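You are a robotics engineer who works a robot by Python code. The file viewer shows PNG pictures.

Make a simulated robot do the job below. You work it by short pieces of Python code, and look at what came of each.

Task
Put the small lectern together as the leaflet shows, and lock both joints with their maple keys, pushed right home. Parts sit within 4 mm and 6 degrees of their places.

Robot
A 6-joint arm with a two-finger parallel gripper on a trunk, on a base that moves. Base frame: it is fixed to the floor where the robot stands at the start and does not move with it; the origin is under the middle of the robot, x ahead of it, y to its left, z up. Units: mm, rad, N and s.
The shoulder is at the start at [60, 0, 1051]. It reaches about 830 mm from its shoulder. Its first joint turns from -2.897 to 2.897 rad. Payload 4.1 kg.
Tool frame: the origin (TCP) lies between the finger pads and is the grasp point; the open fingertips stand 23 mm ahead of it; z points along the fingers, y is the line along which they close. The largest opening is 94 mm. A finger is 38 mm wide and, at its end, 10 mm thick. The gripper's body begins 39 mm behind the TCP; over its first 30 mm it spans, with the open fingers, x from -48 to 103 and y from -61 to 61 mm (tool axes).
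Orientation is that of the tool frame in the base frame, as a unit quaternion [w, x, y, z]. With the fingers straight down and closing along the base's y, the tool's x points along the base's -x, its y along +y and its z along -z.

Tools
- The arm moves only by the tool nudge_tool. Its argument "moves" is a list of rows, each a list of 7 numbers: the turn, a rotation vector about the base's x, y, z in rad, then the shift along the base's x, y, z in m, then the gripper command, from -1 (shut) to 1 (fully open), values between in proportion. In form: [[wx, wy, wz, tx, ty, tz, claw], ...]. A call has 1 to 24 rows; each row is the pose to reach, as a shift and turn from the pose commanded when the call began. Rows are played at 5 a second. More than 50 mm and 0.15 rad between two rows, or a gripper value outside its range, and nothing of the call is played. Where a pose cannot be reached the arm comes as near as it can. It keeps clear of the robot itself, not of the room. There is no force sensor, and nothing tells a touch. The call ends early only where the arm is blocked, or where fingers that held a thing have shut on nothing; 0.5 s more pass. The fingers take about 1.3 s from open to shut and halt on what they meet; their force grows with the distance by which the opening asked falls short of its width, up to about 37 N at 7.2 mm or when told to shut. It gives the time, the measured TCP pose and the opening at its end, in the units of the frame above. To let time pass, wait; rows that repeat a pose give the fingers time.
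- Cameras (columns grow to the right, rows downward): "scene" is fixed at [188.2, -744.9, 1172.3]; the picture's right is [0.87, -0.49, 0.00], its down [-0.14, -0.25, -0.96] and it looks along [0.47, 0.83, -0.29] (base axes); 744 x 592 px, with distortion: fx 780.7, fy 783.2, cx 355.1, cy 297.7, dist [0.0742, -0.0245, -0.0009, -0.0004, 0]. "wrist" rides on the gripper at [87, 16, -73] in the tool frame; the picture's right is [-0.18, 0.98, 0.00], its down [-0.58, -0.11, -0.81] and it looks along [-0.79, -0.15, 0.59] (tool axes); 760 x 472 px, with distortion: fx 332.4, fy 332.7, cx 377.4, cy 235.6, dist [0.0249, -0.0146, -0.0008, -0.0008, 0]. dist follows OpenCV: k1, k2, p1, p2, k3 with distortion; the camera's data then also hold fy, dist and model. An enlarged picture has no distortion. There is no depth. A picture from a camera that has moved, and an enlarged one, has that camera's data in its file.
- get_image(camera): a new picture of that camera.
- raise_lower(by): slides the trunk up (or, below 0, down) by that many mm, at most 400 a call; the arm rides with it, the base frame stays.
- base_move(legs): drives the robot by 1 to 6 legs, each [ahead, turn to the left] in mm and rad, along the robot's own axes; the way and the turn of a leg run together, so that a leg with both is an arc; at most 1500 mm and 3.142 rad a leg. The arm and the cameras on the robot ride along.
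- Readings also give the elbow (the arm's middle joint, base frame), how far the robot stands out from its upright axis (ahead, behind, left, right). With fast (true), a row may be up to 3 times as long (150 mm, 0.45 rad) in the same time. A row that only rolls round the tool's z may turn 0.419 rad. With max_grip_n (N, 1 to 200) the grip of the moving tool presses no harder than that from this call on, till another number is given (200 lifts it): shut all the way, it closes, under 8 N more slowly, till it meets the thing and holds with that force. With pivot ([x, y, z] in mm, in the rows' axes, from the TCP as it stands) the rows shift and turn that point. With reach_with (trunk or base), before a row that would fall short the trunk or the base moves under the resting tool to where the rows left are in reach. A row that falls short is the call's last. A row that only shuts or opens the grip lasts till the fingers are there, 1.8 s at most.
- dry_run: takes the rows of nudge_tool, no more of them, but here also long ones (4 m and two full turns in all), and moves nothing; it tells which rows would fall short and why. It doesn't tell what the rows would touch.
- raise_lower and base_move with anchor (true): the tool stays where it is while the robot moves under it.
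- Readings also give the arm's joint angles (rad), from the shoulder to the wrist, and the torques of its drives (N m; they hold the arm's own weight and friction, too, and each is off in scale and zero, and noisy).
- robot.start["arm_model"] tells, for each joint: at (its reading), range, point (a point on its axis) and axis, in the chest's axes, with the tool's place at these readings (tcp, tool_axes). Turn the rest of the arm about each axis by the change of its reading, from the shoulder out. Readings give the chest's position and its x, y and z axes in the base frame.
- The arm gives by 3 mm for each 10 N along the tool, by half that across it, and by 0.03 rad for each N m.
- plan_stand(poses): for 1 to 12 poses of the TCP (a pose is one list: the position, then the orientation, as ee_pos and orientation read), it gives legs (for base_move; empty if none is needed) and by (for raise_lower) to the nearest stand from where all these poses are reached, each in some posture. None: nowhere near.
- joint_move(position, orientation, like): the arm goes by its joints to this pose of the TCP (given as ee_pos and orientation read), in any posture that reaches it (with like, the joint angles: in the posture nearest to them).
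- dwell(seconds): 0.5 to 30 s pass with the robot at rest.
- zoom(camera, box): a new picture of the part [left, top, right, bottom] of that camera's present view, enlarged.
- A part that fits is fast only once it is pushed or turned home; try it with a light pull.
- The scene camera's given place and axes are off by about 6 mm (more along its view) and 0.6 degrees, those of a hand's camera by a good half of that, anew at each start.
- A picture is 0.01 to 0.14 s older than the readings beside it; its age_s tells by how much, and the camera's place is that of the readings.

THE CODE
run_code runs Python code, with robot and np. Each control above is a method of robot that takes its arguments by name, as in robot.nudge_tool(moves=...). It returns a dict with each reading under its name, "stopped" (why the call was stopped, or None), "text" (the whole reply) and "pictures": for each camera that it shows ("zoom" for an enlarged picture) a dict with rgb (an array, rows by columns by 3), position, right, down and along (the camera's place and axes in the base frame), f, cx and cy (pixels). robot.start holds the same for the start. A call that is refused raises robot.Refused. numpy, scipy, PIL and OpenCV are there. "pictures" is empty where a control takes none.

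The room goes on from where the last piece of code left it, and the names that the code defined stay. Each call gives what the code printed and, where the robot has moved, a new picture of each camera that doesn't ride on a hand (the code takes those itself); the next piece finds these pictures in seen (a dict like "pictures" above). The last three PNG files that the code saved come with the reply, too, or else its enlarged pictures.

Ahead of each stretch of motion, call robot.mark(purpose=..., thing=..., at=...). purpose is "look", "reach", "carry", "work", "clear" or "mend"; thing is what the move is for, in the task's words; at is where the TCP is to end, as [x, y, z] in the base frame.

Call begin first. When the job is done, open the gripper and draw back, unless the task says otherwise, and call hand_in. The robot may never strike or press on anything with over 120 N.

Request:
begin()

```text
The code runs in /workdir/runs/start0.
t: 0.0
ee_pos: [372.1, -286.7, 1129.2]
orientation: [0.001, 0.0, 1.0, 0.0]
grip_width: 94.0
joint angles: [0.71, 0.126, 0.0, 1.695, -0.01, 1.311, -0.707]
joint torques: [-0.95, -14.34, 0.19, -6.89, -0.09, -0.02, 0.1]
elbow: [116.9, -50.4, 1356.3]
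trunk travel left (down, up): [-481.0, 109.0]
robot x, y, heading: [-0.2, 1.1, 0.0]
stands out: [424.0, 255.0, 268.0, 349.0]
chest position: [-0.7, -17.4, 1052.1]
chest axes: [[1.0, 0.0, -0.0003], [0.0, 0.9999, 0.0158], [0.0003, -0.0158, 0.9999]]
at 0 s; pictures: scene
```

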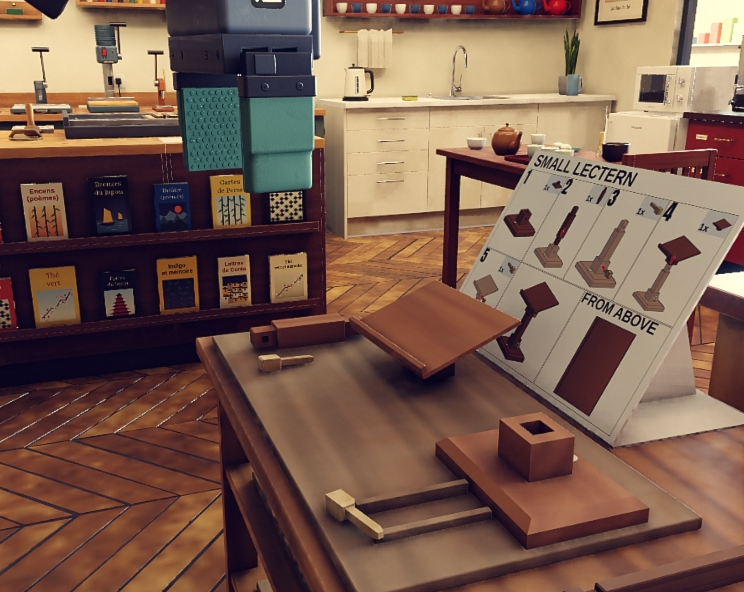

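```python
import json
from PIL import Image
print({k:(v if k not in('pictures',) else list(v.keys())) for k,v in robot.start.items()})
def save(p,name):
    Image.fromarray(p['rgb']).save(name)
z=robot.zoom(camera='scene',box=[450,140,744,450]); 
print({k:v for k,v in z['pictures']['zoom'].items() if k!='rgb'}, z['pictures']['zoom']['rgb'].shape)
save(z['pictures']['zoom'],'leaf.png')
w=robot.get_image(camera='wrist'); save(w['pictures']['wrist'],'w0.png')
print({k:v for k,v in w['pictures']['wrist'].items() if k!='rgb'})
```

```text
{'stopped': None, 'text': 't: 0.0\nee_pos: [372.1, -286.7, 1129.2]\norientation: [0.001, 0.0, 1.0, 0.0]\ngrip_width: 94.0\njoint angles: [0.71, 0.126, 0.0, 1.695, -0.01, 1.311, -0.707]\njoint torques: [-0.95, -14.34, 0.19, -6.89, -0.09, -0.02, 0.1]\nelbow: [116.9, -50.4, 1356.3]\ntrunk travel left (down, up): [-481.0, 109.0]\nrobot x, y, heading: [-0.2, 1.1, 0.0]\nstands out: [424.0, 255.0, 268.0, 349.0]\nchest position: [-0.7, -17.4, 1052.1]\nchest axes: [[1.0, 0.0, -0.0003], [0.0, 0.9999, 0.0158], [0.0003, -0.0158, 0.9999]]', 't': 0.0, 'ee_pos': [372.1, -286.7, 1129.2], 'orientation': [0.001, 0.0, 1.0, 0.0], 'grip_width': 94.0, 'joint angles': [0.71, 0.126, 0.0, 1.695, -0.01, 1.311, -0.707], 'joint torques': [-0.95, -14.34, 0.19, -6.89, -0.09, -0.02, 0.1], 'elbow': [116.9, -50.4, 1356.3], 'trunk travel left (down, up)': [-481.0, 109.0], 'robot x, y, heading': [-0.2, 1.1, 0.0], 'stands out': [424.0, 255.0, 268.0, 349.0], 'chest position': [-0.7, -17.4, 1052.1], 'chest axes': [[1.0, 0.0, -0.0003], [0.0, 0.9999, 0.0158], [0.0003, -0.0158, 0.9999]], 'pictures': ['scene', 'wrist'], 'arm_model': {'at': [0.70965, 0.12549, 0.0, 1.69437, -0.01047, 1.31109, -0.70721], 'range': [[-2.86234, 2.86234], [-1.46608, 2.05949], [0.0, 0.0], [0.03491, 2.56563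], [-2.86234, 2.86234], [-2.00713, 2.00713], [-3.00197, 3.00197]], 'point': [[59.7, 14.0, -163.0], [59.7, 16.6, -2.2], [68.5, 10.4, 90.8], [116.5, -27.5, 303.7], [202.5, -101.2, 313.4], [370.9, -246.7, 259.3], [371.0, -248.8, 189.4]], 'axis': [[0.0003, -0.0158, -0.9999], [0.6515, 0.7585, -0.0118], [0.0, 0.0, 0.0], [0.6515, 0.7585, -0.0118], [0.7353, -0.6352, -0.2362], [0.6495, 0.76, -0.0219], [0.0019, -0.0304, -0.9995]], 'slides': [False, False, False, False, False, False, False], 'tcp': [371.3, -252.1, 82.4], 'tool_axes': [[-1.0, -0.0003, -0.0019], [-0.0003, 0.9995, -0.0304], [0.0019, -0.0304, -0.9995]]}}
{'position': array([ 188.2, -744.9, 1172.3]), 'right': array([ 0.8708, -0.4916,  0.    ]), 'down': array([-0.1427, -0.2527, -0.957 ]), 'along': array([ 0.4705,  0.8333, -0.2902]), 'f': 1496.5, 'cx': 8.1, 'cy': 299.9, 'age_s': 0.094} (590, 744, 3)
{'position': array([ 283.1, -272.4, 1200.6]), 'right': array([1.829e-01, 9.832e-01, 4.000e-04]), 'down': array([ 0.5801, -0.1083,  0.8073]), 'along': array([ 0.7937, -0.1474, -0.5901]), 'f': 332.4, 'cx': 377.4, 'cy': 235.6, 'fy': 332.7, 'dist': array([ 0.0249, -0.0146, -0.0008, -0.0008,  0.    ]), 'model': 'radial', 'age_s': 0.092}
at 0 s; pictures: leaf.png, w0.png
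```

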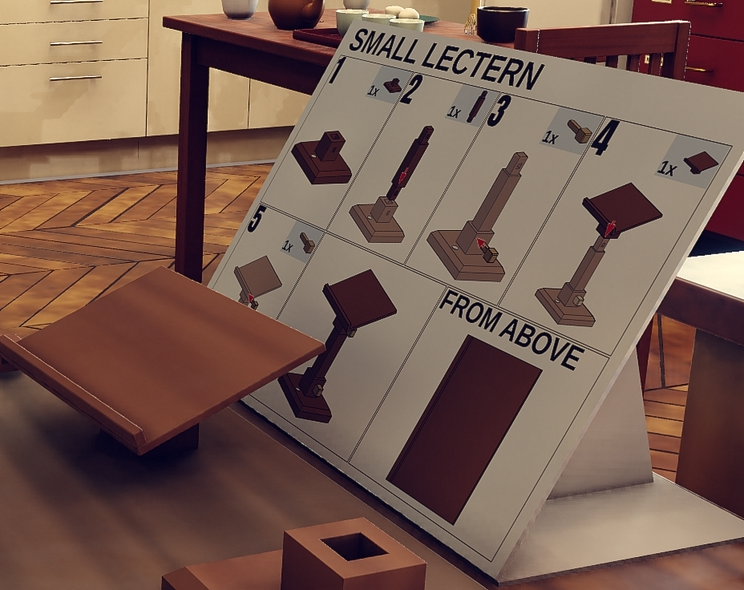

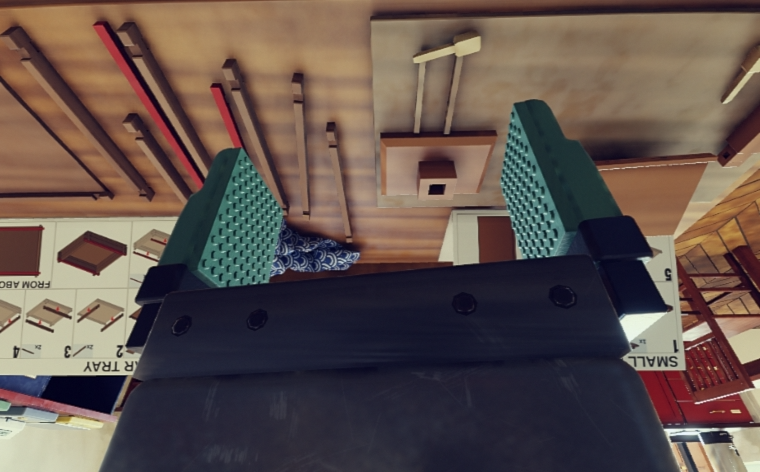

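```python
def zm(cam,box,name):
    z=robot.zoom(camera=cam,box=box)['pictures']['zoom']; save(z,name); return z
a=zm('scene',[495,170,620,270],'l1.png')
b=zm('scene',[560,200,720,320],'l2.png')
c=zm('scene',[460,245,610,370],'l3.png')
```

```text
at 0 s; pictures: l1.png, l2.png, l3.png
```

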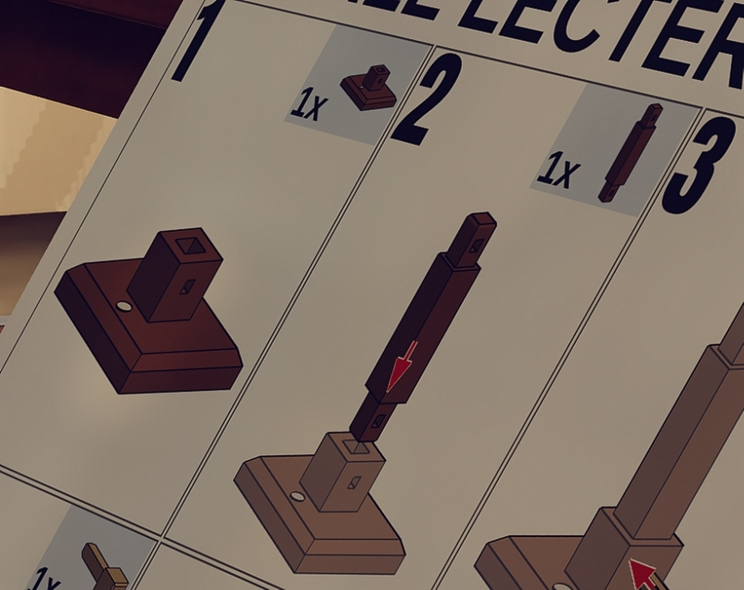

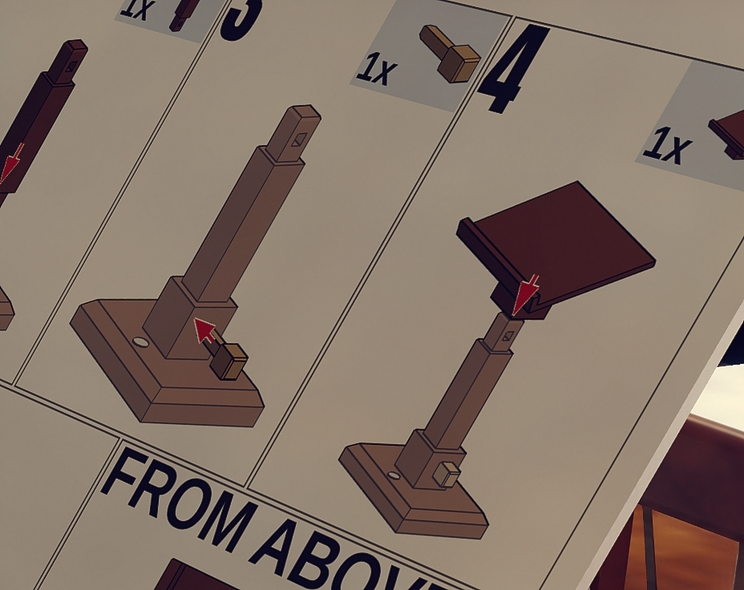

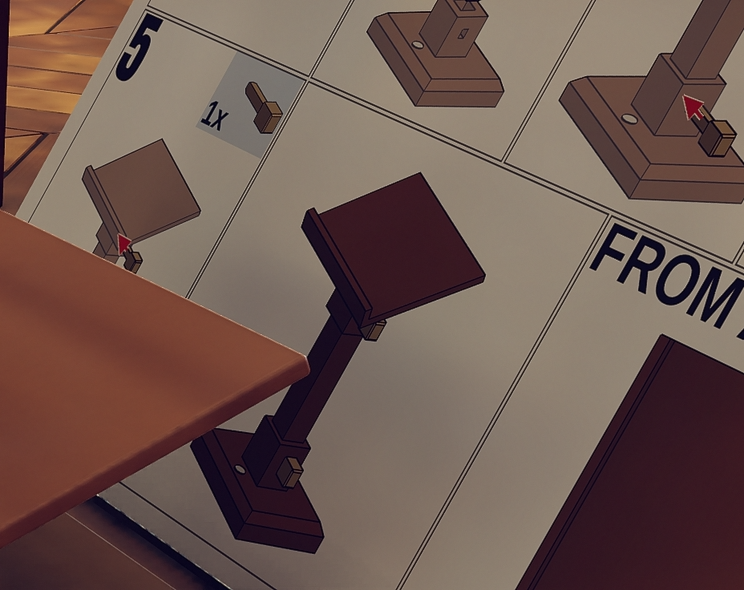

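```python
zb=zm('scene',[425,390,665,560],'p1.png')
zp=zm('scene',[240,295,365,390],'p2.png')
zk=zm('scene',[315,455,440,555],'p3.png')
```

```text
at 0 s; pictures: p1.png, p2.png, p3.png
```

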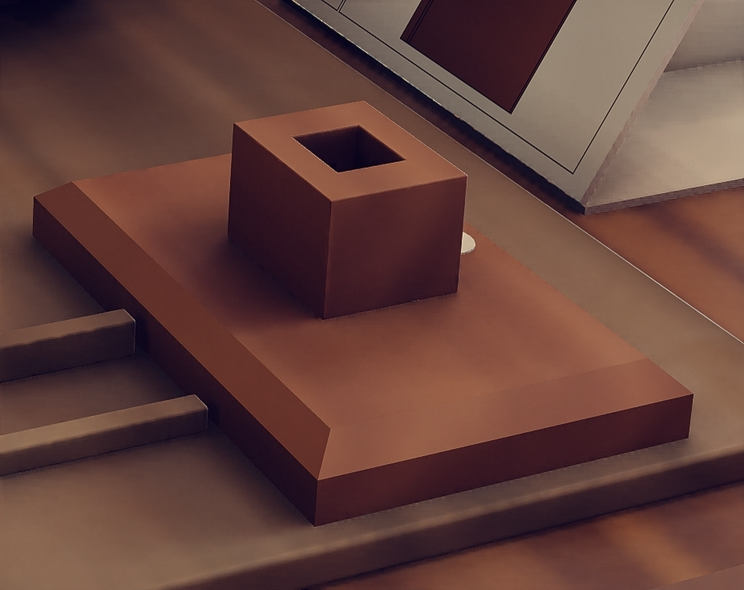

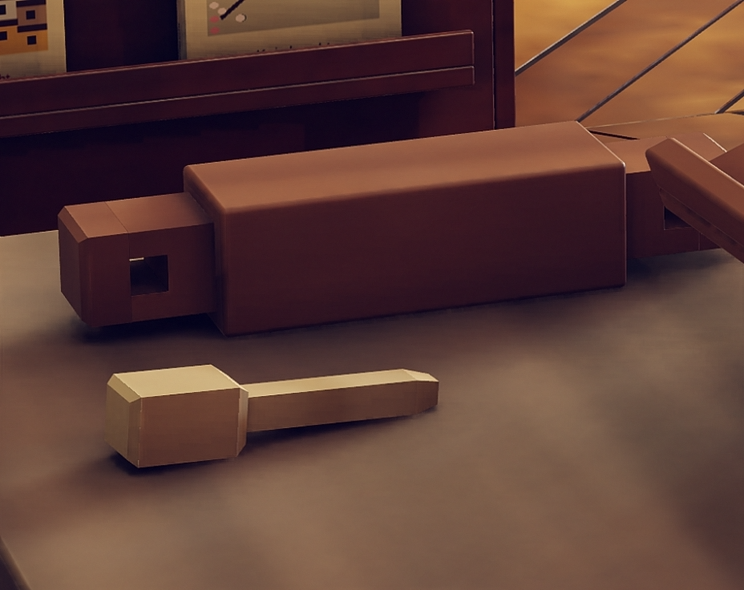

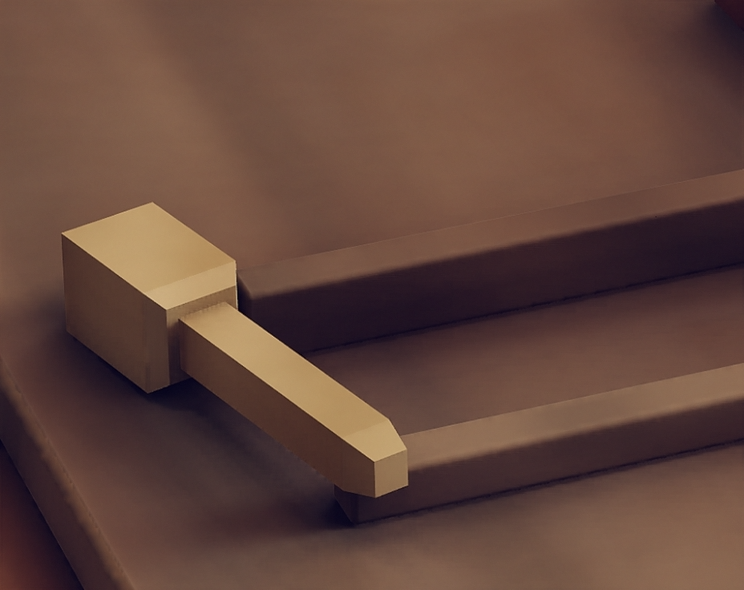

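```python
zt=zm('scene',[340,265,530,400],'p4.png')
wb=zm('wrist',[360,100,520,215],'p5.png')
wk=zm('wrist',[385,15,515,105],'p6.png')
```

```text
at 0 s; pictures: p4.png, p5.png, p6.png
```

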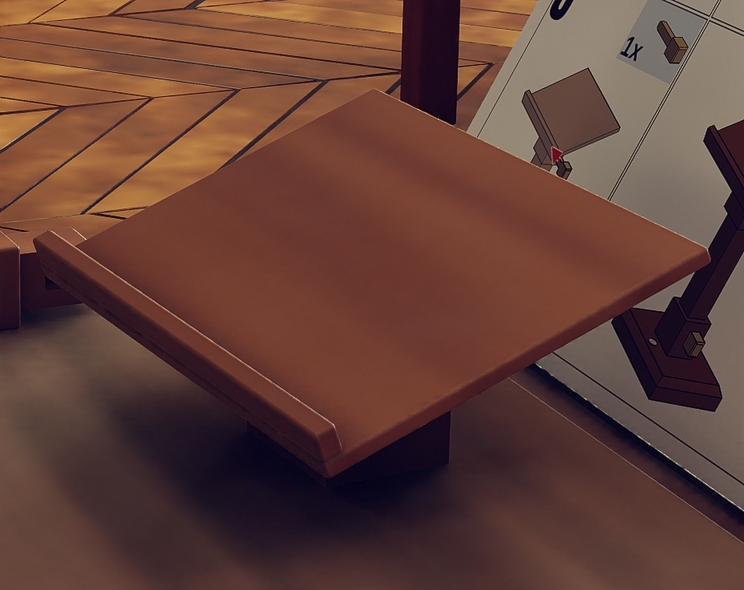

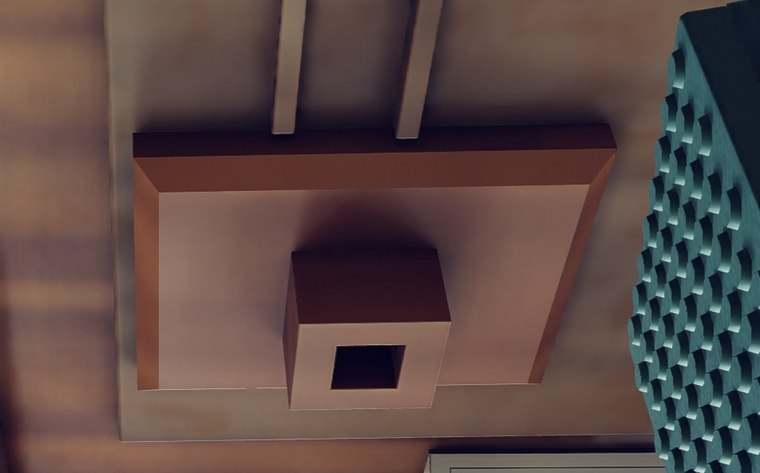

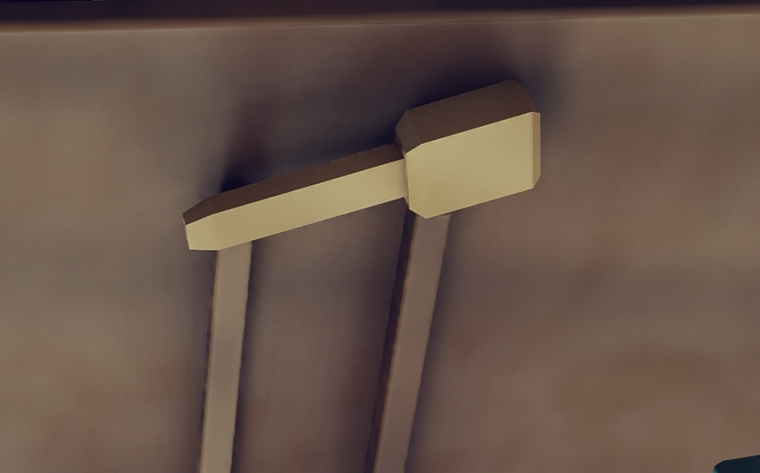

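```python
wp=zm('wrist',[580,20,760,240],'p7.png')
zt2=zm('scene',[385,335,485,405],'p8.png')
zl=zm('scene',[540,290,680,430],'p9.png')
```

```text
at 0 s; pictures: p7.png, p8.png, p9.png
```

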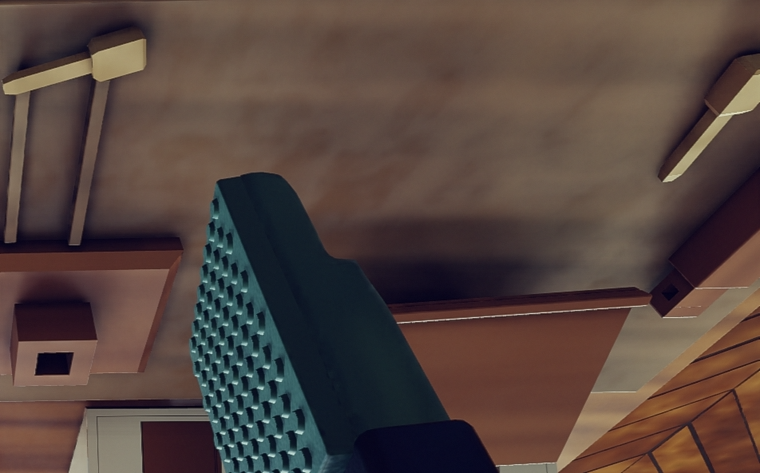

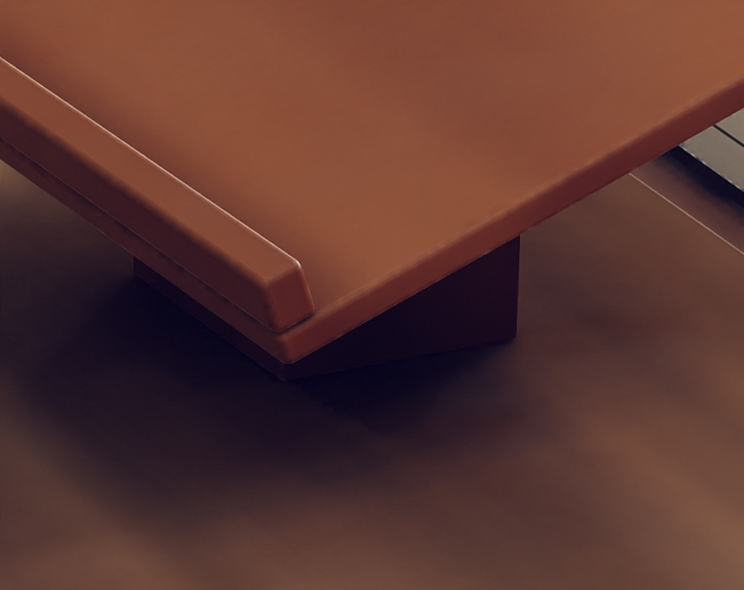

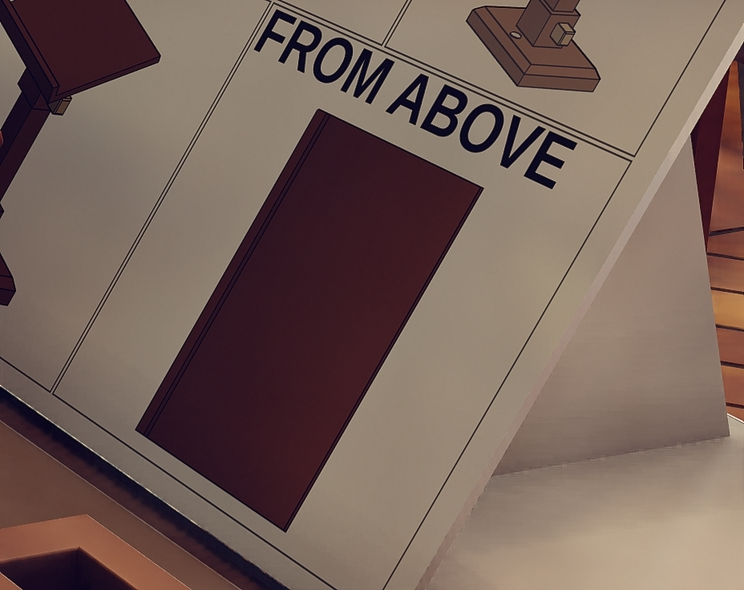

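```python
import cv2
from scipy.spatial.transform import Rotation as Ro
np.set_printoptions(precision=2,suppress=True,linewidth=150)
def ray(c,u,v):
    if 'dist' in c:
        K=np.array([[c['f'],0,c['cx']],[0,c.get('fy',c['f']),c['cy']],[0,0,1]])
        x,y=cv2.undistortPoints(np.array([[[u,v]]],float),K,np.array(c['dist']))[0,0]
    else: x=(u-c['cx'])/c['f']; y=(v-c['cy'])/c.get('fy',c['f'])
    d=np.array(c['along'])+x*np.array(c['right'])+y*np.array(c['down'])
    return np.array(c['position'],float),d/np.linalg.norm(d)
def tri(*obs):
    A=np.zeros((3,3));b=np.zeros(3);rs=[]
    for c,u,v in obs:
        o,d=ray(c,u,v);M=np.eye(3)-np.outer(d,d);A+=M;b+=M@o;rs.append((o,M))
    p=np.linalg.solve(A,b)
    return p,[round(float(np.linalg.norm(M@(p-o))),1) for o,M in rs]
def onz(c,u,v,z):
    o,d=ray(c,u,v);return o+d*(z-o[2])/d[2]
def proj(c,P):
    P=np.atleast_2d(P)-np.array(c['position']);Q=np.stack([P@c['right'],P@c['down'],P@c['along']],1)
    K=np.array([[c['f'],0,c['cx']],[0,c.get('fy',c['f']),c['cy']],[0,0,1]])
    return cv2.projectPoints(Q,np.zeros(3),np.zeros(3),K,np.array(c.get('dist',np.zeros(5))))[0][:,0]
for n,s,w_ in [('-+',(233,124),(451,322)),('++',(364,101),(433,407)),('+-',(467,176),(290,409)),('--',(332,201),(299,324)),
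 ('h-+',(293,137),(406,345)),('h++',(359,125),(398,388)),('h+-',(406,160),(331,389)),('h--',(337,173),(336,346)),
 ('sb--',(325,319),(292,252)),('sb-+',(228,239),(437,249)),('bb--',(315,526),(133,133)),('bb-+',(33,234),(611,124)),('bt--',(318,480),(133,157)),('bt-+',(34,197),(617,148)),('bt+-',(693,394),(137,389)),('bi--',(330,429),(159,192)),('bi-+',(74,181),(590,184))]:
    print(n,*tri((zb,*s),(wb,*w_)))
for n,s,w_ in [('head -+',(62,234),(532,112)),('head ++',(153,203),(532,189)),('head+-',(235,261),(427,218)),('tip --',(375,461),(186,226)),('tip+-',(407,450),(189,249))]:
    print(n,*tri((zk,*s),(wk,*w_)))
print({k:v for k,v in wb.items() if k!='rgb'})
print({k:v for k,v in wp.items() if k!='rgb'})
```

```text
-+ [ 642.19 -220.44  845.87] [0.4, 0.4]
++ [ 688.36 -226.79  844.89] [0.3, 0.3]
+- [ 678.99 -280.58  845.23] [0.3, 0.3]
-- [ 634.08 -273.55  845.65] [0.0, 0.0]
h-+ [ 651.71 -236.36  845.64] [0.1, 0.1]
h++ [ 674.58 -239.74  845.42] [0.3, 0.3]
h+- [ 670.43 -264.49  845.48] [0.3, 0.3]
h-- [ 646.99 -261.26  845.96] [0.1, 0.1]
sb-- [ 634.74 -273.3   807.41] [0.2, 0.2]
sb-+ [ 643.23 -220.05  806.45] [0.4, 0.4]
bb-- [ 587.93 -324.89  785.14] [0.1, 0.1]
bb-+ [ 615.32 -156.02  785.42] [0.1, 0.1]
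bt-- [ 587.68 -324.92  799.21] [0.0, 0.0]
bt-+ [ 614.68 -156.89  799.48] [0.2, 0.2]
bt+- [ 706.62 -344.56  798.89] [0.6, 0.6]
bi-- [ 597.92 -317.4   807.3 ] [0.1, 0.1]
bi-+ [ 622.67 -167.01  807.47] [0.2, 0.2]
head -+ [ 470.75 -192.01  801.26] [0.9, 0.9]
head ++ [ 486.78 -191.15  801.45] [0.9, 0.9]
head+- [ 488.23 -213.81  802.94] [0.8, 0.8]
tip -- [ 481.02 -266.04  801.37] [0.8, 0.8]
tip+- [ 486.26 -265.88  801.31] [0.8, 0.8]
{'position': array([ 283.1, -272.4, 1200.6]), 'right': array([0.18, 0.98, 0.  ]), 'down': array([ 0.58, -0.11,  0.81]), 'along': array([ 0.79, -0.15, -0.59]), 'f': 1373.8, 'cx': 122.0, 'cy': 557.1, 'age_s': 0.092}
{'position': array([ 283.1, -272.4, 1200.6]), 'right': array([0.18, 0.98, 0.  ]), 'down': array([ 0.58, -0.11,  0.81]), 'along': array([ 0.79, -0.15, -0.59]), 'f': 713.6, 'cx': -73.6, 'cy': 462.4, 'age_s': 0.092}
at 0 s; pictures: none, as the robot has not moved
```

```python
zp1=zm('scene',[243,312,305,362],'q1.png')
zp2=zm('scene',[320,300,382,350],'q2.png')
zl2=zm('scene',[528,195,600,275],'q3.png')
for n,s in [('post b-',(226,336)),('post b+',(626,286)),('key b1',(138,468)),('key b2',(238,457))]:
    print(n,onz(zp,*s,785))
for n,s in [('bar1 b',(134,352)),('bar2 b',(207,426))]:
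    print(n,onz(zb,*s,785))
for n,s in [('bar2 b',(356,524)),('key b',(148,393)),('key b',(66,330))]:
    print(n,onz(zk,*s,785))
for n,s in [('top b--',(285,380)),('top b+-',(517,337)),('top b-+',(134,274))]:
    print(n,onz(zt2,*s,785))
```

```text
post b- [599.55 203.44 785.  ]
post b+ [698.14 187.22 785.  ]
key b1 [549.3  137.93 785.  ]
key b2 [570.98 133.01 785.  ]
bar1 b [ 599.63 -230.78  785.  ]
bar2 b [ 593.31 -273.01  785.  ]
bar2 b [ 482.64 -257.11  785.  ]
key b [ 472.72 -213.78  785.  ]
key b [ 469.98 -192.77  785.  ]
top b-- [712.49   8.58 785.  ]
top b+- [758.05   4.59 785.  ]
top b-+ [716.21  61.51 785.  ]
at 0 s; pictures: q1.png, q2.png, q3.png
```

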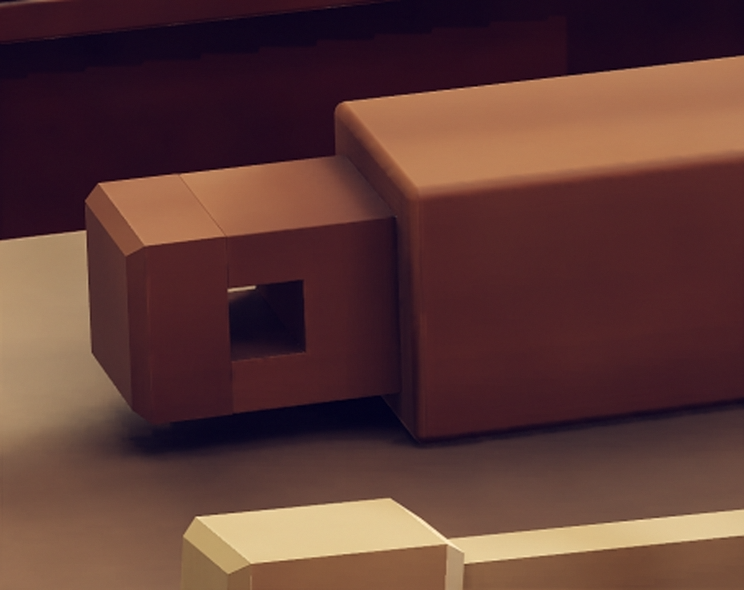

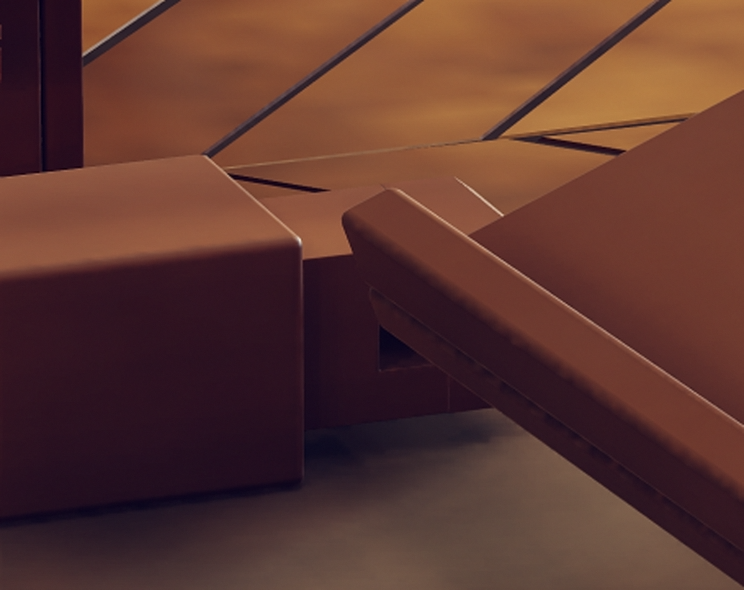

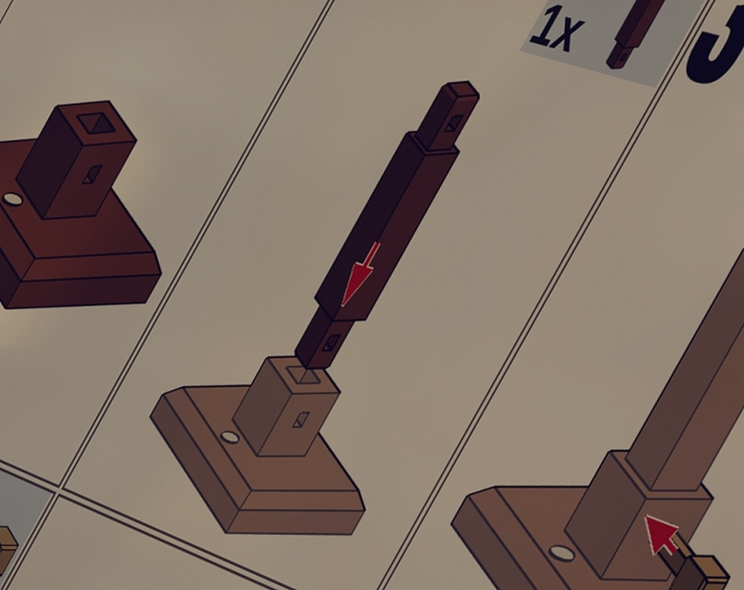

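```python
def onplane(c,u,v,p0,n):
    o,d=ray(c,u,v);return o+d*((np.array(p0)-o)@n)/(d@n)
P0=np.array([599.55,203.44,785]);P1=np.array([698.14,187.22,785])
ax=(P1-P0)/np.linalg.norm(P1-P0); nn=np.array([-ax[1],ax[0],0]); print(ax,np.degrees(np.arctan2(ax[1],ax[0])),np.linalg.norm(P1-P0))
def loc(p): return np.array([(p-P0)@ax,(p-P0)@nn,p[2]-785])
for n,c,s in [('b0',zp1,(420,441)),('t0',zp1,(417,194)),('b1',zp2,(303,484)),('t1',zp2,(301,241))]:
    print(n,loc(onplane(c,*s,P0,nn)))
for h in (29,30,31):
  for n,c,s in [('tf0',zp1,(337,102)),('tf1',zp2,(205,155))]:
    print(h,n,loc(onz(c,*s,785+h)))
for n,c,s in [('ten root t',zp1,(395,217)),('ten root b',zp1,(399,393)),('hole tl',zp1,(229,289)),('hole tr',zp1,(304,280)),('hole br',zp1,(305,352)),('hole bl',zp1,(231,360)),('ch t',zp1,(147,247)),('ch b',zp1,(151,424)),('end',zp1,(128,257)),
   ('hole2 bl',zp2,(380,371)),('hole2 r',zp2,(448,412))]:
    print(n,loc(onplane(c,*s,P0+nn*3.5,nn)))
for n,c,s in [('ten far',zp1,(98,182)),('ten far root',zp1,(340,155)),('ten2 far end',zp2,(455,178))]:
    print(n,loc(onz(c,*s,785+26)))
# desk top
T0=np.array([712.49,8.58,785]);tx=np.array([758.05,4.59,785])-T0;tx/=np.linalg.norm(tx);ty=np.array([-tx[1],tx[0],0])
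print(tx,np.degrees(np.arctan2(tx[1],tx[0])))
print(tri((zt,(34),(241)),(wp,650,299)))
print(tri((zt,375,90),(wp,557,463)))
print(tri((zp,438,381),(wp,666,181)))
print(tri((zp,626,166),(wp,695,289)))
```

```text
[ 0.99 -0.16  0.  ] -9.342594792484736 99.91534666906784
b0 [ 0.05 -0.    0.02]
t0 [ 0.59 -0.   30.92]
b1 [99.82 -0.   -0.11]
t1 [99.69 -0.   31.17]
29 tf0 [ 1.52 41.94 29.  ]
29 tf1 [101.8   42.23  29.  ]
30 tf0 [ 0.81 39.03 30.  ]
30 tf1 [100.81  39.31  30.  ]
31 tf0 [ 0.1  36.11 31.  ]
31 tf1 [99.82 36.4  31.  ]
ten root t [-1.27  3.5  27.13]
ten root b [-1.45  3.5   5.05]
hole tl [-21.52   3.5   20.61]
hole tr [-12.49   3.5   20.63]
hole br [-12.67   3.5   11.63]
hole bl [-21.59   3.5   11.75]
ch t [-31.09   3.5   27.  ]
ch b [-31.45   3.5    4.99]
end [-33.39   3.5   26.04]
hole2 bl [111.1    3.5   11.98]
hole2 r [119.98   3.5    5.57]
ten far [-30.65  31.21  26.  ]
ten far root [-0.99 30.98 26.  ]
ten2 far end [131.19  31.37  26.  ]
[ 1.   -0.09  0.  ] -5.005012688388035
(array([676.85, 135.88, 838.23]), [1.5, 1.5])
(array([810.23, 125.45, 875.68]), [0.0, 0.0])
(array([624.21, 140.98, 790.06]), [0.0, 0.0])
(array([697.91, 185.89, 816.42]), [0.4, 0.4])
at 0 s; pictures: none, as the robot has not moved
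```

```python
S=robot.get_image(camera='scene')['pictures']['scene']
zg=zm('scene',[120,0,380,205],'g1.png')
zt3=zm('scene',[395,345,465,395],'g2.png')
zk2=zm('scene',[252,340,322,390],'g3.png')
Tc=T0+tx*23+ty*27
print('top centre',Tc)
def tl(p): return np.array([(p-Tc)@tx,(p-Tc)@ty,p[2]-785])
for hw in (95,100,105):
    print(hw)
    for n,c,s,sg in [('hi near top',zt,(708,250),-1),('hi near bot',zt,(711,263),-1),('hi far top',zt,(375,89),1),('lo near bot',zt2,(290,364),-1),('lo near top',zt2,(277,333),-1),('ledge near out',zt2,(264,285),-1),('ledge near in',zt2,(299,263),-1),('ledge root in',zt2,(315,312),-1),('ledge far out',zp2,(341,216),1),('ledge far in',zp2,(393,187),1),('lo far bot',zp2,(378,317),1)]:
        print('  ',n,tl(onplane(c,*s,Tc+sg*hw*ty,ty)))
for n,s in [('mat --',(362,592)),('mat -+',(213,336)),('mat +-',(702,518))]:
    print(n,onz(S,*s,785))
for n,s in [('tab -+',(197,338)),('tab -',(333,592)),('leaf',(613,447)),('leaf2',(480,354))]:
    print(n,onz(S,*s,775))
```

```text
top centre [737.76  33.47 785.  ]
95
   hi near top [ 69.71 -95.    88.16]
   hi near bot [ 71.15 -95.    83.76]
   hi far top [62.39 95.   91.97]
   lo near bot [-61.17 -95.    35.61]
   lo near top [-63.63 -95.    41.2 ]
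   ledge near out [-66.15 -95.    49.6 ]
   ledge near in [-60.07 -95.    52.22]
   ledge root in [-56.98 -95.    43.57]
   ledge far out [-72.08  95.    53.52]
   ledge far in [-65.55  95.    56.13]
   lo far bot [-67.46  95.    40.65]
100
   hi near top [  65.94 -100.     90.21]
   hi near bot [  67.37 -100.     85.84]
   hi far top [ 65.34 100.    90.36]
   lo near bot [ -64.04 -100.     38.02]
   lo near top [ -66.49 -100.     43.58]
   ledge near out [ -68.99 -100.     51.92]
   ledge near in [ -62.95 -100.     54.52]
   ledge root in [ -59.88 -100.     45.93]
   ledge far out [-69.86 100.    51.71]
   ledge far in [-63.3  100.    54.32]
   lo far bot [-65.22 100.    38.76]
105
   hi near top [  62.16 -105.     92.27]
   hi near bot [  63.58 -105.     87.92]
   hi far top [ 68.29 105.    88.75]
   lo near bot [ -66.92 -105.     40.44]
   lo near top [ -69.34 -105.     45.96]
   ledge near out [ -71.83 -105.     54.23]
   ledge near in [ -65.83 -105.     56.82]
   ledge root in [ -62.78 -105.     48.29]
   ledge far out [-67.65 105.    49.89]
   ledge far in [-61.05 105.    52.52]
   lo far bot [-62.97 105.    36.88]
mat -- [ 442.75 -304.79  785.  ]
mat -+ [539.36 301.45 785.  ]
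mat +- [ 754.43 -362.12  785.  ]
tab -+ [524.72 331.78 775.  ]
tab - [ 429.65 -282.29  775.  ]
leaf [ 802.7  -218.03  775.  ]
leaf2 [851.66  70.62 775.  ]
at 0 s; pictures: g1.png, g2.png, g3.png
```

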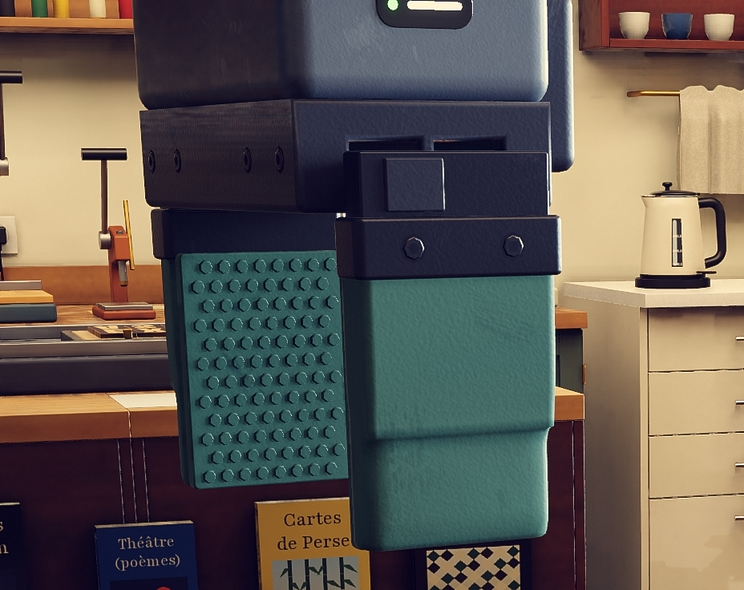

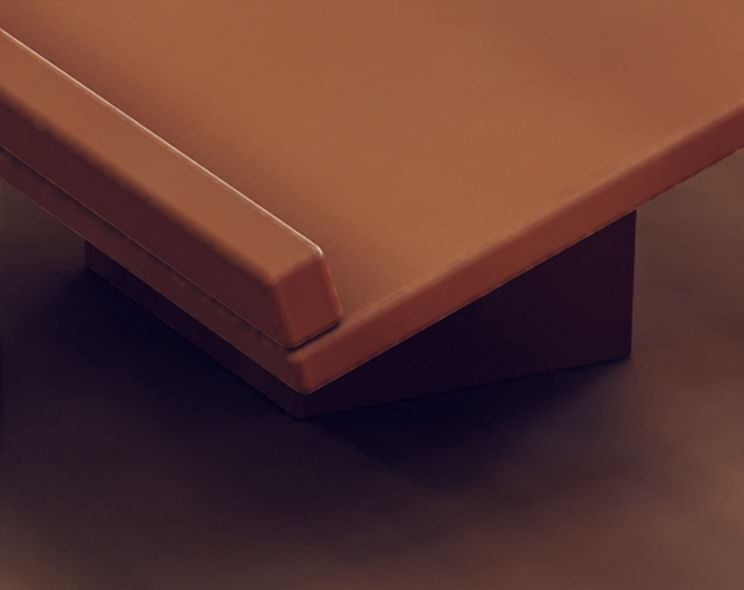

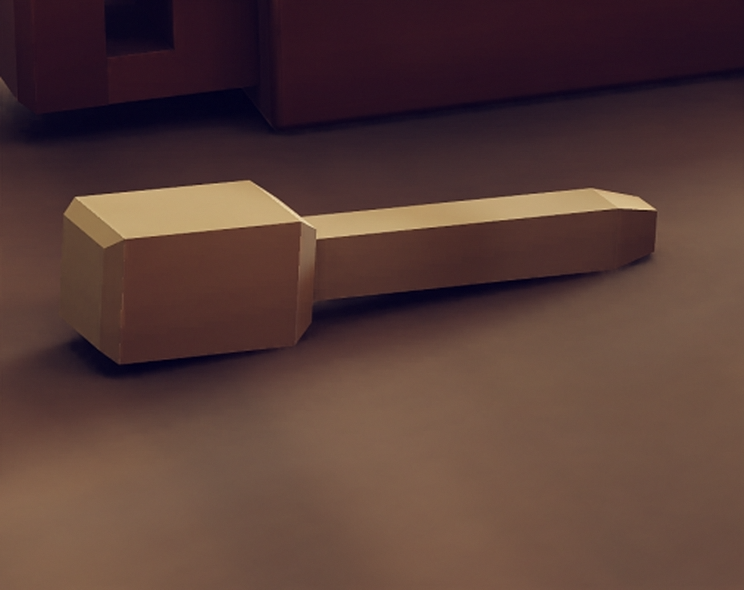

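```python
zk1=zm('scene',[318,482,394,544],'k1.png')
wk1=zm('wrist',[406,24,490,72],'k2.png')
wk2=zm('wrist',[700,35,760,115],'k3.png')
for n,s,yy in [('near tip L',(353,548),-57),('near tip R',(548,533),-57),('step L',(378,438),-60),('step R',(553,425),-60),('green top',(358,279),-60),('blk top R',(560,216),-61),('carr top R',(549,153),-58),('body top L',(294,100),-45),('body top R',(550,102),-45),('body bot L',(296,211),-45),('body far top',(140,110),45),('body far bot',(146,205),45),('bump',(574,168),-15),('far pad',(193,488),47),('far pad top',(180,255),47)]:
    p=onplane(zg,*s,np.array([0,-286.7+yy,0]),np.array([0,1.,0]));print(n,(p-np.array([372.1,-286.7,1129.2]))*[-1,1,-1])
```

```text
near tip L [ 27.1  -57.    26.17]
near tip R [-14.27 -57.    26.48]
step L [ 22.39 -60.     5.41]
step R [-14.25 -60.     4.95]
green top [ 25.14 -60.   -23.58]
blk top R [-15.91 -61.   -34.3 ]
carr top R [-15.28 -58.   -45.75]
body top L [ 30.31 -45.   -54.98]
body top R [-22.13 -45.   -55.32]
body bot L [ 30.93 -45.   -35.38]
body far top [ 32.1   45.   -55.04]
body far bot [ 32.14  45.   -35.26]
bump [-42.52 -15.   -43.02]
far pad [24.87 47.   27.24]
far pad top [ 24.56  47.   -24.47]
at 0 s; pictures: k1.png, k2.png, k3.png
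```

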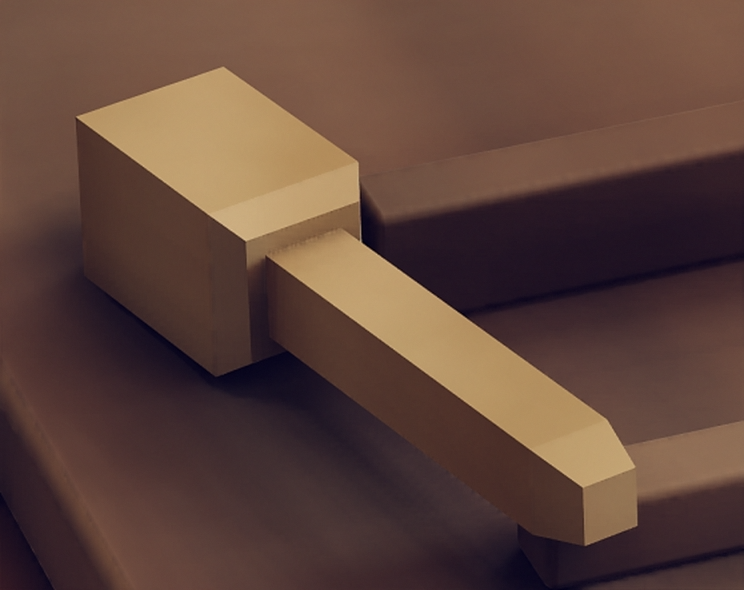

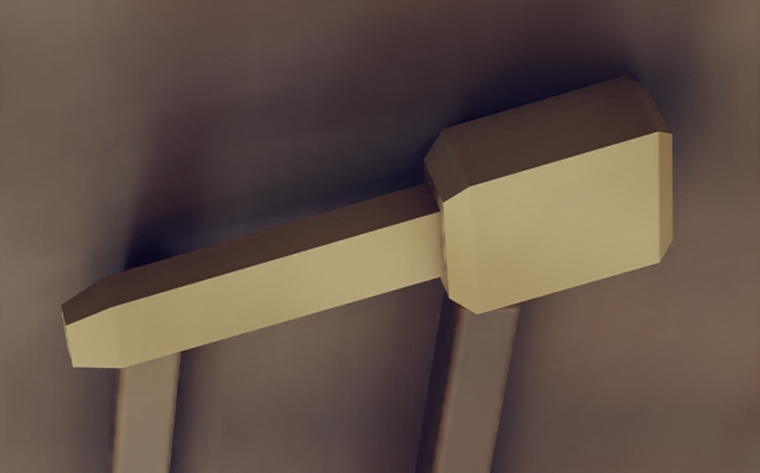

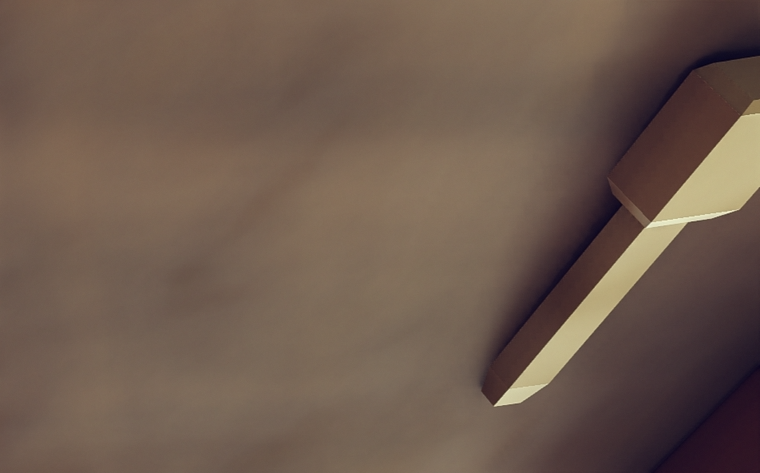

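```python
from scipy.optimize import least_squares
# key frame: origin at head front face centre, +X toward tip, Y left, Z up
def keypt(d,name,sy,sz):
    hw,hh,L,c1,c2,sw,sh,SL,tl_,tw=d
    return {'hf':(-c1,sy*hw/2,sz*hh/2),'hr':(-L+c2,sy*hw/2,sz*hh/2),'hff':(0,sy*(hw/2-2),sz*(hh/2-2)),'hrr':(-L,sy*(hw/2-1.5),sz*(hh/2-1.5)),
            's0':(0,sy*sw/2,sz*sh/2),'s1':(SL-tl_,sy*sw/2,sz*sh/2),'t':(SL,sy*tw/2,sz*(tw+sh-sw)/2)}[name]
obsA=[(zk1,'hr',-1,1,76,117),(zk1,'hr',1,1,224,67),(zk1,'hf',1,1,358,161),(zk1,'hf',-1,1,208,213),(zk1,'hff',-1,1,246,241),(zk1,'hff',1,1,359,201),(zk1,'hf',-1,-1,215,376),(zk1,'hr',-1,-1,84,276),
(zk1,'s0',-1,1,267,256),(zk1,'s0',1,1,343,229),(zk1,'s1',1,1,608,419),(zk1,'s1',-1,1,528,449),(zk1,'t',-1,1,583,488),(zk1,'t',1,1,635,467),(zk1,'t',1,-1,637,525),(zk1,'t',-1,-1,585,546),
(wk1,'hr',-1,1,658,131),(wk1,'hr',1,1,659,263),(wk1,'hf',-1,1,470,186),(wk1,'hf',1,1,477,314),(wk1,'hf',-1,-1,444,129),(wk1,'hr',-1,-1,626,75),(wk1,'hrr',-1,1,672,134),(wk1,'hrr',1,1,672,240),(wk1,'hff',-1,1,443,203),(wk1,'hff',1,1,449,298),
(wk1,'s1',-1,1,114,305),(wk1,'s1',1,1,123,368),(wk1,'t',-1,1,67,325),(wk1,'t',1,1,73,366),(wk1,'t',-1,-1,61,304)]
obsB=[(zk2,'hr',1,1,77,196),(zk2,'hr',-1,1,126,239),(zk2,'hr',-1,-1,120,364),(zk2,'hf',1,1,249,180),(zk2,'hf',-1,1,300,222),(zk2,'hf',-1,-1,294,346),(zk2,'s0',-1,1,316,239),(zk2,'s1',1,1,592,188),(zk2,'s1',-1,1,618,208),(zk2,'t',-1,1,657,211),(zk2,'t',-1,-1,655,252),(zk2,'hrr',-1,1,103,248),
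(wk2,'t',-1,1,494,406),(wk2,'t',1,1,521,402),(wk2,'s1',1,1,548,384),(wk2,'hf',-1,1,652,222),(wk2,'hf',1,1,739,210),(wk2,'hf',-1,-1,608,179),(wk2,'hr',-1,-1,694,69),(wk2,'hr',-1,1,742,115)]
def Rz(a): return Ro.from_euler('z',a,degrees=True).as_matrix()
def Ry(a): return Ro.from_euler('y',a,degrees=True).as_matrix()
def Rx(a): return Ro.from_euler('x',a,degrees=True).as_matrix()
def res(x):
    d=x[:10];r=[]
    for obs,p,off in((obsA,x[10:16],x[22:25]),(obsB,x[16:22],x[25:28])):
        R=Rz(p[3])@Ry(p[4])@Rx(p[5])
        for c,n,sy,sz,u,v in obs:
            P=p[:3]+R@np.array(keypt(d,n,sy,sz))
            if c is wk1 or c is wk2: P=P+off
            r+=list(proj(c,P)[0]-(u,v))
        r+=list(off*0.3)
    return np.array(r)
x0=np.r_[16,16,26,3,2,8,8,50,6,5,480,-216,794,-85,0,0,575,140,794,-10,0,0,np.zeros(6)]
f=least_squares(res,x0);print(f.x[:10],f.x[10:16],f.x[16:22],f.x[22:],np.std(f.fun))
```

```text
[16.2  16.27 28.62  3.34  2.12  8.26  8.2  48.19  6.13  5.53] [ 479.87 -217.79  794.63  -86.33   -4.12   -0.11] [577.21 146.87 790.39  -1.34   4.87   0.08] [ 2.66 -0.36 -2.07  2.46 -0.38 -2.56] 0.7499215369925414
at 0 s; pictures: none, as the robot has not moved
```

```python
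AM=robot.start['arm_model']
q0=np.array(AM['at']);rng=np.array(AM['range']);PT=np.array(AM['point']);AX=np.array(AM['axis'])
CA=np.array(robot.start['chest axes']).T; CP=np.array(robot.start['chest position'])
def fk(q,cp=CP,ca=CA,allp=False):
    R=np.eye(3);t=np.zeros(3);pts=[]
    for i in range(7):
        pts.append(R@PT[i]+t)
        if i==2: continue
        Ri=Ro.from_rotvec(AX[i]/np.linalg.norm(AX[i])*(q[i]-q0[i])).as_matrix()
        t=t+R@(PT[i]-Ri@PT[i]);R=R@Ri
    p=cp+ca@(R@np.array(AM['tcp'])+t);Rt=ca@R@np.array(AM['tool_axes']).T
    if allp: return p,Rt,[cp+ca@x for x in pts]
    return p,Rt
print(fk(q0))
def ik(p,R,qi,cp=CP,ca=CA):
    idx=[0,1,3,4,5,6]
    def r(x):
        q=np.zeros(7);q[idx]=x;pp,RR=fk(q,cp,ca)
        return np.r_[pp-p,200*Ro.from_matrix(RR@R.T).as_rotvec()]
    f=least_squares(r,np.clip(np.array(qi)[idx],rng[idx,0]+1e-3,rng[idx,1]-1e-3),bounds=(rng[idx,0],rng[idx,1]),max_nfev=60)
    q=np.zeros(7);q[idx]=f.x;return q,np.linalg.norm(f.fun)
W0=w['pictures']['wrist']
def q2R(q): return Ro.from_quat([q[1],q[2],q[3],q[0]]).as_matrix()
def R2q(R): x=Ro.from_matrix(R).as_quat();return [float(x[3]),float(x[0]),float(x[1]),float(x[2])]
R00=q2R(robot.start['orientation']);p00=np.array(robot.start['ee_pos'])
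for n,s in [('body fl',(165,293)),('body fr',(590,255)),('body2 l',(135,381)),('body2 r',(628,352)),('body3 l',(99,471)),('body3 r',(668,471))]:
    print(n,R00.T@(onplane(W0,*s,p00+R00[:,0]*26.5,R00[:,0])-p00))
for n,s in [('bar1 end top near',(383,222)),('bar1 end top far',(362,178))]:
  for h in (8,9,10): print(n,h,onz(zk1,*s,785+h))
b=onz(zb,134,352,785);print(onplane(zb,135,320,b,nn))
b=onz(zb,207,426,785);print(onplane(zb,207,404,b,nn))
Z=np.array([0,0,1.])
def tool(z,x):
    z=np.array(z,float);z/=np.linalg.norm(z);x=np.array(x,float);x-=z*(x@z);x/=np.linalg.norm(x);return np.stack([x,np.cross(z,x),z],1)
def hd(a): return np.array([np.cos(np.radians(a)),np.sin(np.radians(a)),0])
sd=lambda a:np.sin(np.radians(a));cd=lambda a:np.cos(np.radians(a))
Xb=hd(-9.2);Yb=hd(80.8);SC=np.array([661,-250.3,845.5])
poses={}
poses['post pick']=(np.array([642,214.7,814]),tool(-sd(35)*Xb-cd(35)*Z,-Xb))
poses['post place']=(SC+40*Z-13*Xb,tool(cd(35)*Xb-sd(35)*Z,-Z))
poses['post above']=(SC+90*Z-13*Xb,tool(cd(35)*Xb-sd(35)*Z,-Z))
k=hd(-86.3);poses['A pick']=(np.array([478,-191,815]),tool(cd(70)*k-sd(70)*Z,-k))
poses['A pre']=(SC+Yb*110+5*Z,tool(-cd(70)*Yb-sd(70)*Z,Yb))
poses['A in']=(SC+Yb*54+5*Z,tool(-cd(70)*Yb-sd(70)*Z,Yb))
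poses['top pick']=(Tc-70*tx+67*Z,tool(sd(20)*tx-cd(20)*Z,ty))
poses['top mid']=(np.array([620,-100,1000]),tool(sd(20)*Yb-cd(20)*Z,-Xb))
poses['top above']=(SC+70*Xb+(167+45)*Z,tool(-sd(20)*Xb-cd(20)*Z,-Yb))
poses['top place']=(SC+70*Xb+167*Z,tool(-sd(20)*Xb-cd(20)*Z,-Yb))
poses['B pick']=(np.array([553,142,809]),tool(-Z,[-1,0,0]))
poses['B pre']=(SC+116*Z+Yb*105-16*Xb,tool(Xb,Yb))
poses['B in']=(SC+116*Z+Yb*47-16*Xb,tool(Xb,Yb))
for fw,dz in ((100,0),(150,0),(150,100),(180,100)):
    print(fw,dz);q=np.array([0,0.6,0,1.2,0,1.2,0])
    for n,(p,R) in poses.items():
        q,e=ik(p,R,q,CP+[fw,0,dz]);print('  ',n,q,round(e,1))
print(robot.plan_stand(poses=[list(map(float,p))+R2q(R) for n,(p,R) in poses.items() if n!='top mid'])['text'])
```

```text
(array([ 370.62, -270.78, 1130.4 ]), array([[-1.  , -0.  ,  0.  ],
       [-0.  ,  1.  , -0.01],
       [-0.  , -0.01, -1.  ]]))
body fl [ 26.5  -49.02 -35.15]
body fr [ 26.5   45.48 -35.55]
body2 l [ 26.5  -47.41 -54.99]
body2 r [ 26.5   44.64 -54.41]
body3 l [ 26.5  -47.41 -70.04]
body3 r [ 26.5   43.24 -70.49]
bar1 end top near 8 [ 492.29 -210.07  793.  ]
bar1 end top near 9 [ 491.49 -211.48  794.  ]
bar1 end top near 10 [ 490.69 -212.89  795.  ]
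bar1 end top far 8 [ 494.32 -202.51  793.  ]
bar1 end top far 9 [ 493.52 -203.94  794.  ]
bar1 end top far 10 [ 492.71 -205.37  795.  ]
[ 599.46 -230.75  795.83]
[ 592.91 -272.94  792.2 ]
100 0
   post pick [-0.33  1.29  0.    0.83  0.27  1.58  0.41] 0.0
   post place [ 0.57  0.68  0.    1.98 -0.69 -0.55  0.36] 0.0
   post above [ 0.57  0.55  0.    2.   -0.83 -0.46  0.52] 0.0
   A pick [ 0.39  0.58  0.    2.24 -1.12  0.35  2.19] 0.0
   A pre [ 0.15  0.88  0.    1.44 -0.46  0.88  1.89] 0.0
   A in [ 0.26  0.89  0.    1.42 -0.47  0.85  1.79] 0.0
   top pick [-0.1   0.68  0.    1.84 -0.23  0.29  1.97] 0.0
   top mid [ 0.34  0.47  0.    1.66  0.38  1.11 -0.37] 0.0
   top above [ 0.4   1.19  0.    0.22 -0.1   1.93 -1.84] 43.7
   top place [ 0.4   1.26  0.    0.22 -0.09  1.89 -1.84] 35.7
   B pick [-0.35  0.7   0.    1.95 -0.    0.49  0.35] 0.0
   B pre [ 0.34  0.66  0.    2.2  -0.18 -1.29  1.62] 0.0
   B in [ 0.49  0.68  0.    2.15 -0.35 -1.27  1.68] 0.0
150 0
   post pick [-0.36  1.1   0.    1.2   0.29  1.39  0.38] 0.0
   post place [ 0.65  0.61  0.    2.14 -0.71 -0.63  0.31] 0.0
   post above [ 0.65  0.47  0.    2.16 -0.84 -0.54  0.46] 0.0
   A pick [ 0.45  0.52  0.    2.4  -1.45  0.3   2.47] 0.0
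   A pre [ 0.17  0.76  0.    1.68 -0.52  0.77  1.95] 0.0
   A in [ 0.28  0.77  0.    1.66 -0.53  0.74  1.85] 0.0
   top pick [-0.11  0.58  0.    2.04 -0.36  0.2   2.12] 0.0
   top mid [ 0.38  0.33  0.    1.86  0.39  1.06 -0.43] 0.0
   top above [ 0.44  1.15  0.    0.29 -0.1   2.01 -1.88] 9.1
   top place [ 0.44  1.26  0.    0.22 -0.1   2.   -1.87] 0.5
   B pick [-0.39  0.62  0.    2.13 -0.    0.39  0.39] 0.0
   B pre [ 0.39  0.6   0.    2.36 -0.23 -1.4   1.61] 0.0
   B in [ 0.57  0.62  0.    2.3  -0.42 -1.37  1.66] 0.0
150 100
   post pick [-0.36  1.36  0.    1.03  0.3   1.31  0.36] 0.0
   post place [ 0.65  0.92  0.    2.03 -0.57 -0.79  0.13] 0.0
   post above [ 0.65  0.77  0.    2.09 -0.62 -0.72  0.2 ] 0.0
   A pick [ 0.46  0.89  0.    2.27  1.01 -0.36  0.05] 0.0
   A pre [ 0.17  1.    0.    1.6   2.52 -0.63 -1.05] 0.0
   A in [ 0.28  1.01  0.    1.58  2.5  -0.6  -1.15] 0.0
   top pick [-0.11  0.86  0.    1.96  1.29 -0.07  0.47] 0.0
   top mid [ 0.38  0.53  0.    1.92  0.47  0.83 -0.56] 0.0
   top above [ 0.44  1.18  0.    0.54 -0.09  1.76 -1.85] 0.0
   top place [ 0.44  1.21  0.    0.6  -0.09  1.66 -1.84] 0.0
   B pick [-0.39  0.92  0.    2.02 -0.    0.2   0.39] 0.0
   B pre [ 0.39  0.96  0.    2.22 -0.23 -1.6   1.56] 0.0
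   B in [ 0.57  0.97  0.    2.16 -0.41 -1.55  1.58] 0.0
180 100
   post pick [-0.38  1.28  0.    1.22  0.32  1.21  0.34] 0.0
   post place [ 0.7   0.9   0.    2.11 -0.6  -0.85  0.09] 0.0
   post above [ 0.7   0.74  0.    2.18 -0.65 -0.77  0.17] 0.0
   A pick [ 0.5   0.88  0.    2.35  0.81 -0.41  0.2 ] 0.0
   A pre [ 0.18  0.95  0.    1.73  2.45 -0.56 -0.98] 0.0
   A in [ 0.3   0.96  0.    1.71  2.42 -0.54 -1.07] 0.0
   top pick [-0.12  0.82  0.    2.07  0.66 -0.12  1.11] 0.0
   top mid [ 0.4   0.46  0.    2.03  0.48  0.8  -0.61] 0.0
   top above [ 0.46  0.99  0.    0.88 -0.1   1.6  -1.85] 0.0
   top place [ 0.46  1.05  0.    0.91 -0.1   1.51 -1.84] 0.0
   B pick [-0.43  0.9   0.    2.12 -0.    0.12  0.43] 0.0
   B pre [ 0.43  0.96  0.    2.3  -0.27 -1.68  1.54] 0.0
   B in [ 0.62  0.96  0.    2.24 -0.46 -1.62  1.55] 0.0
legs: None
by: None
at 0 s; pictures: scene
```

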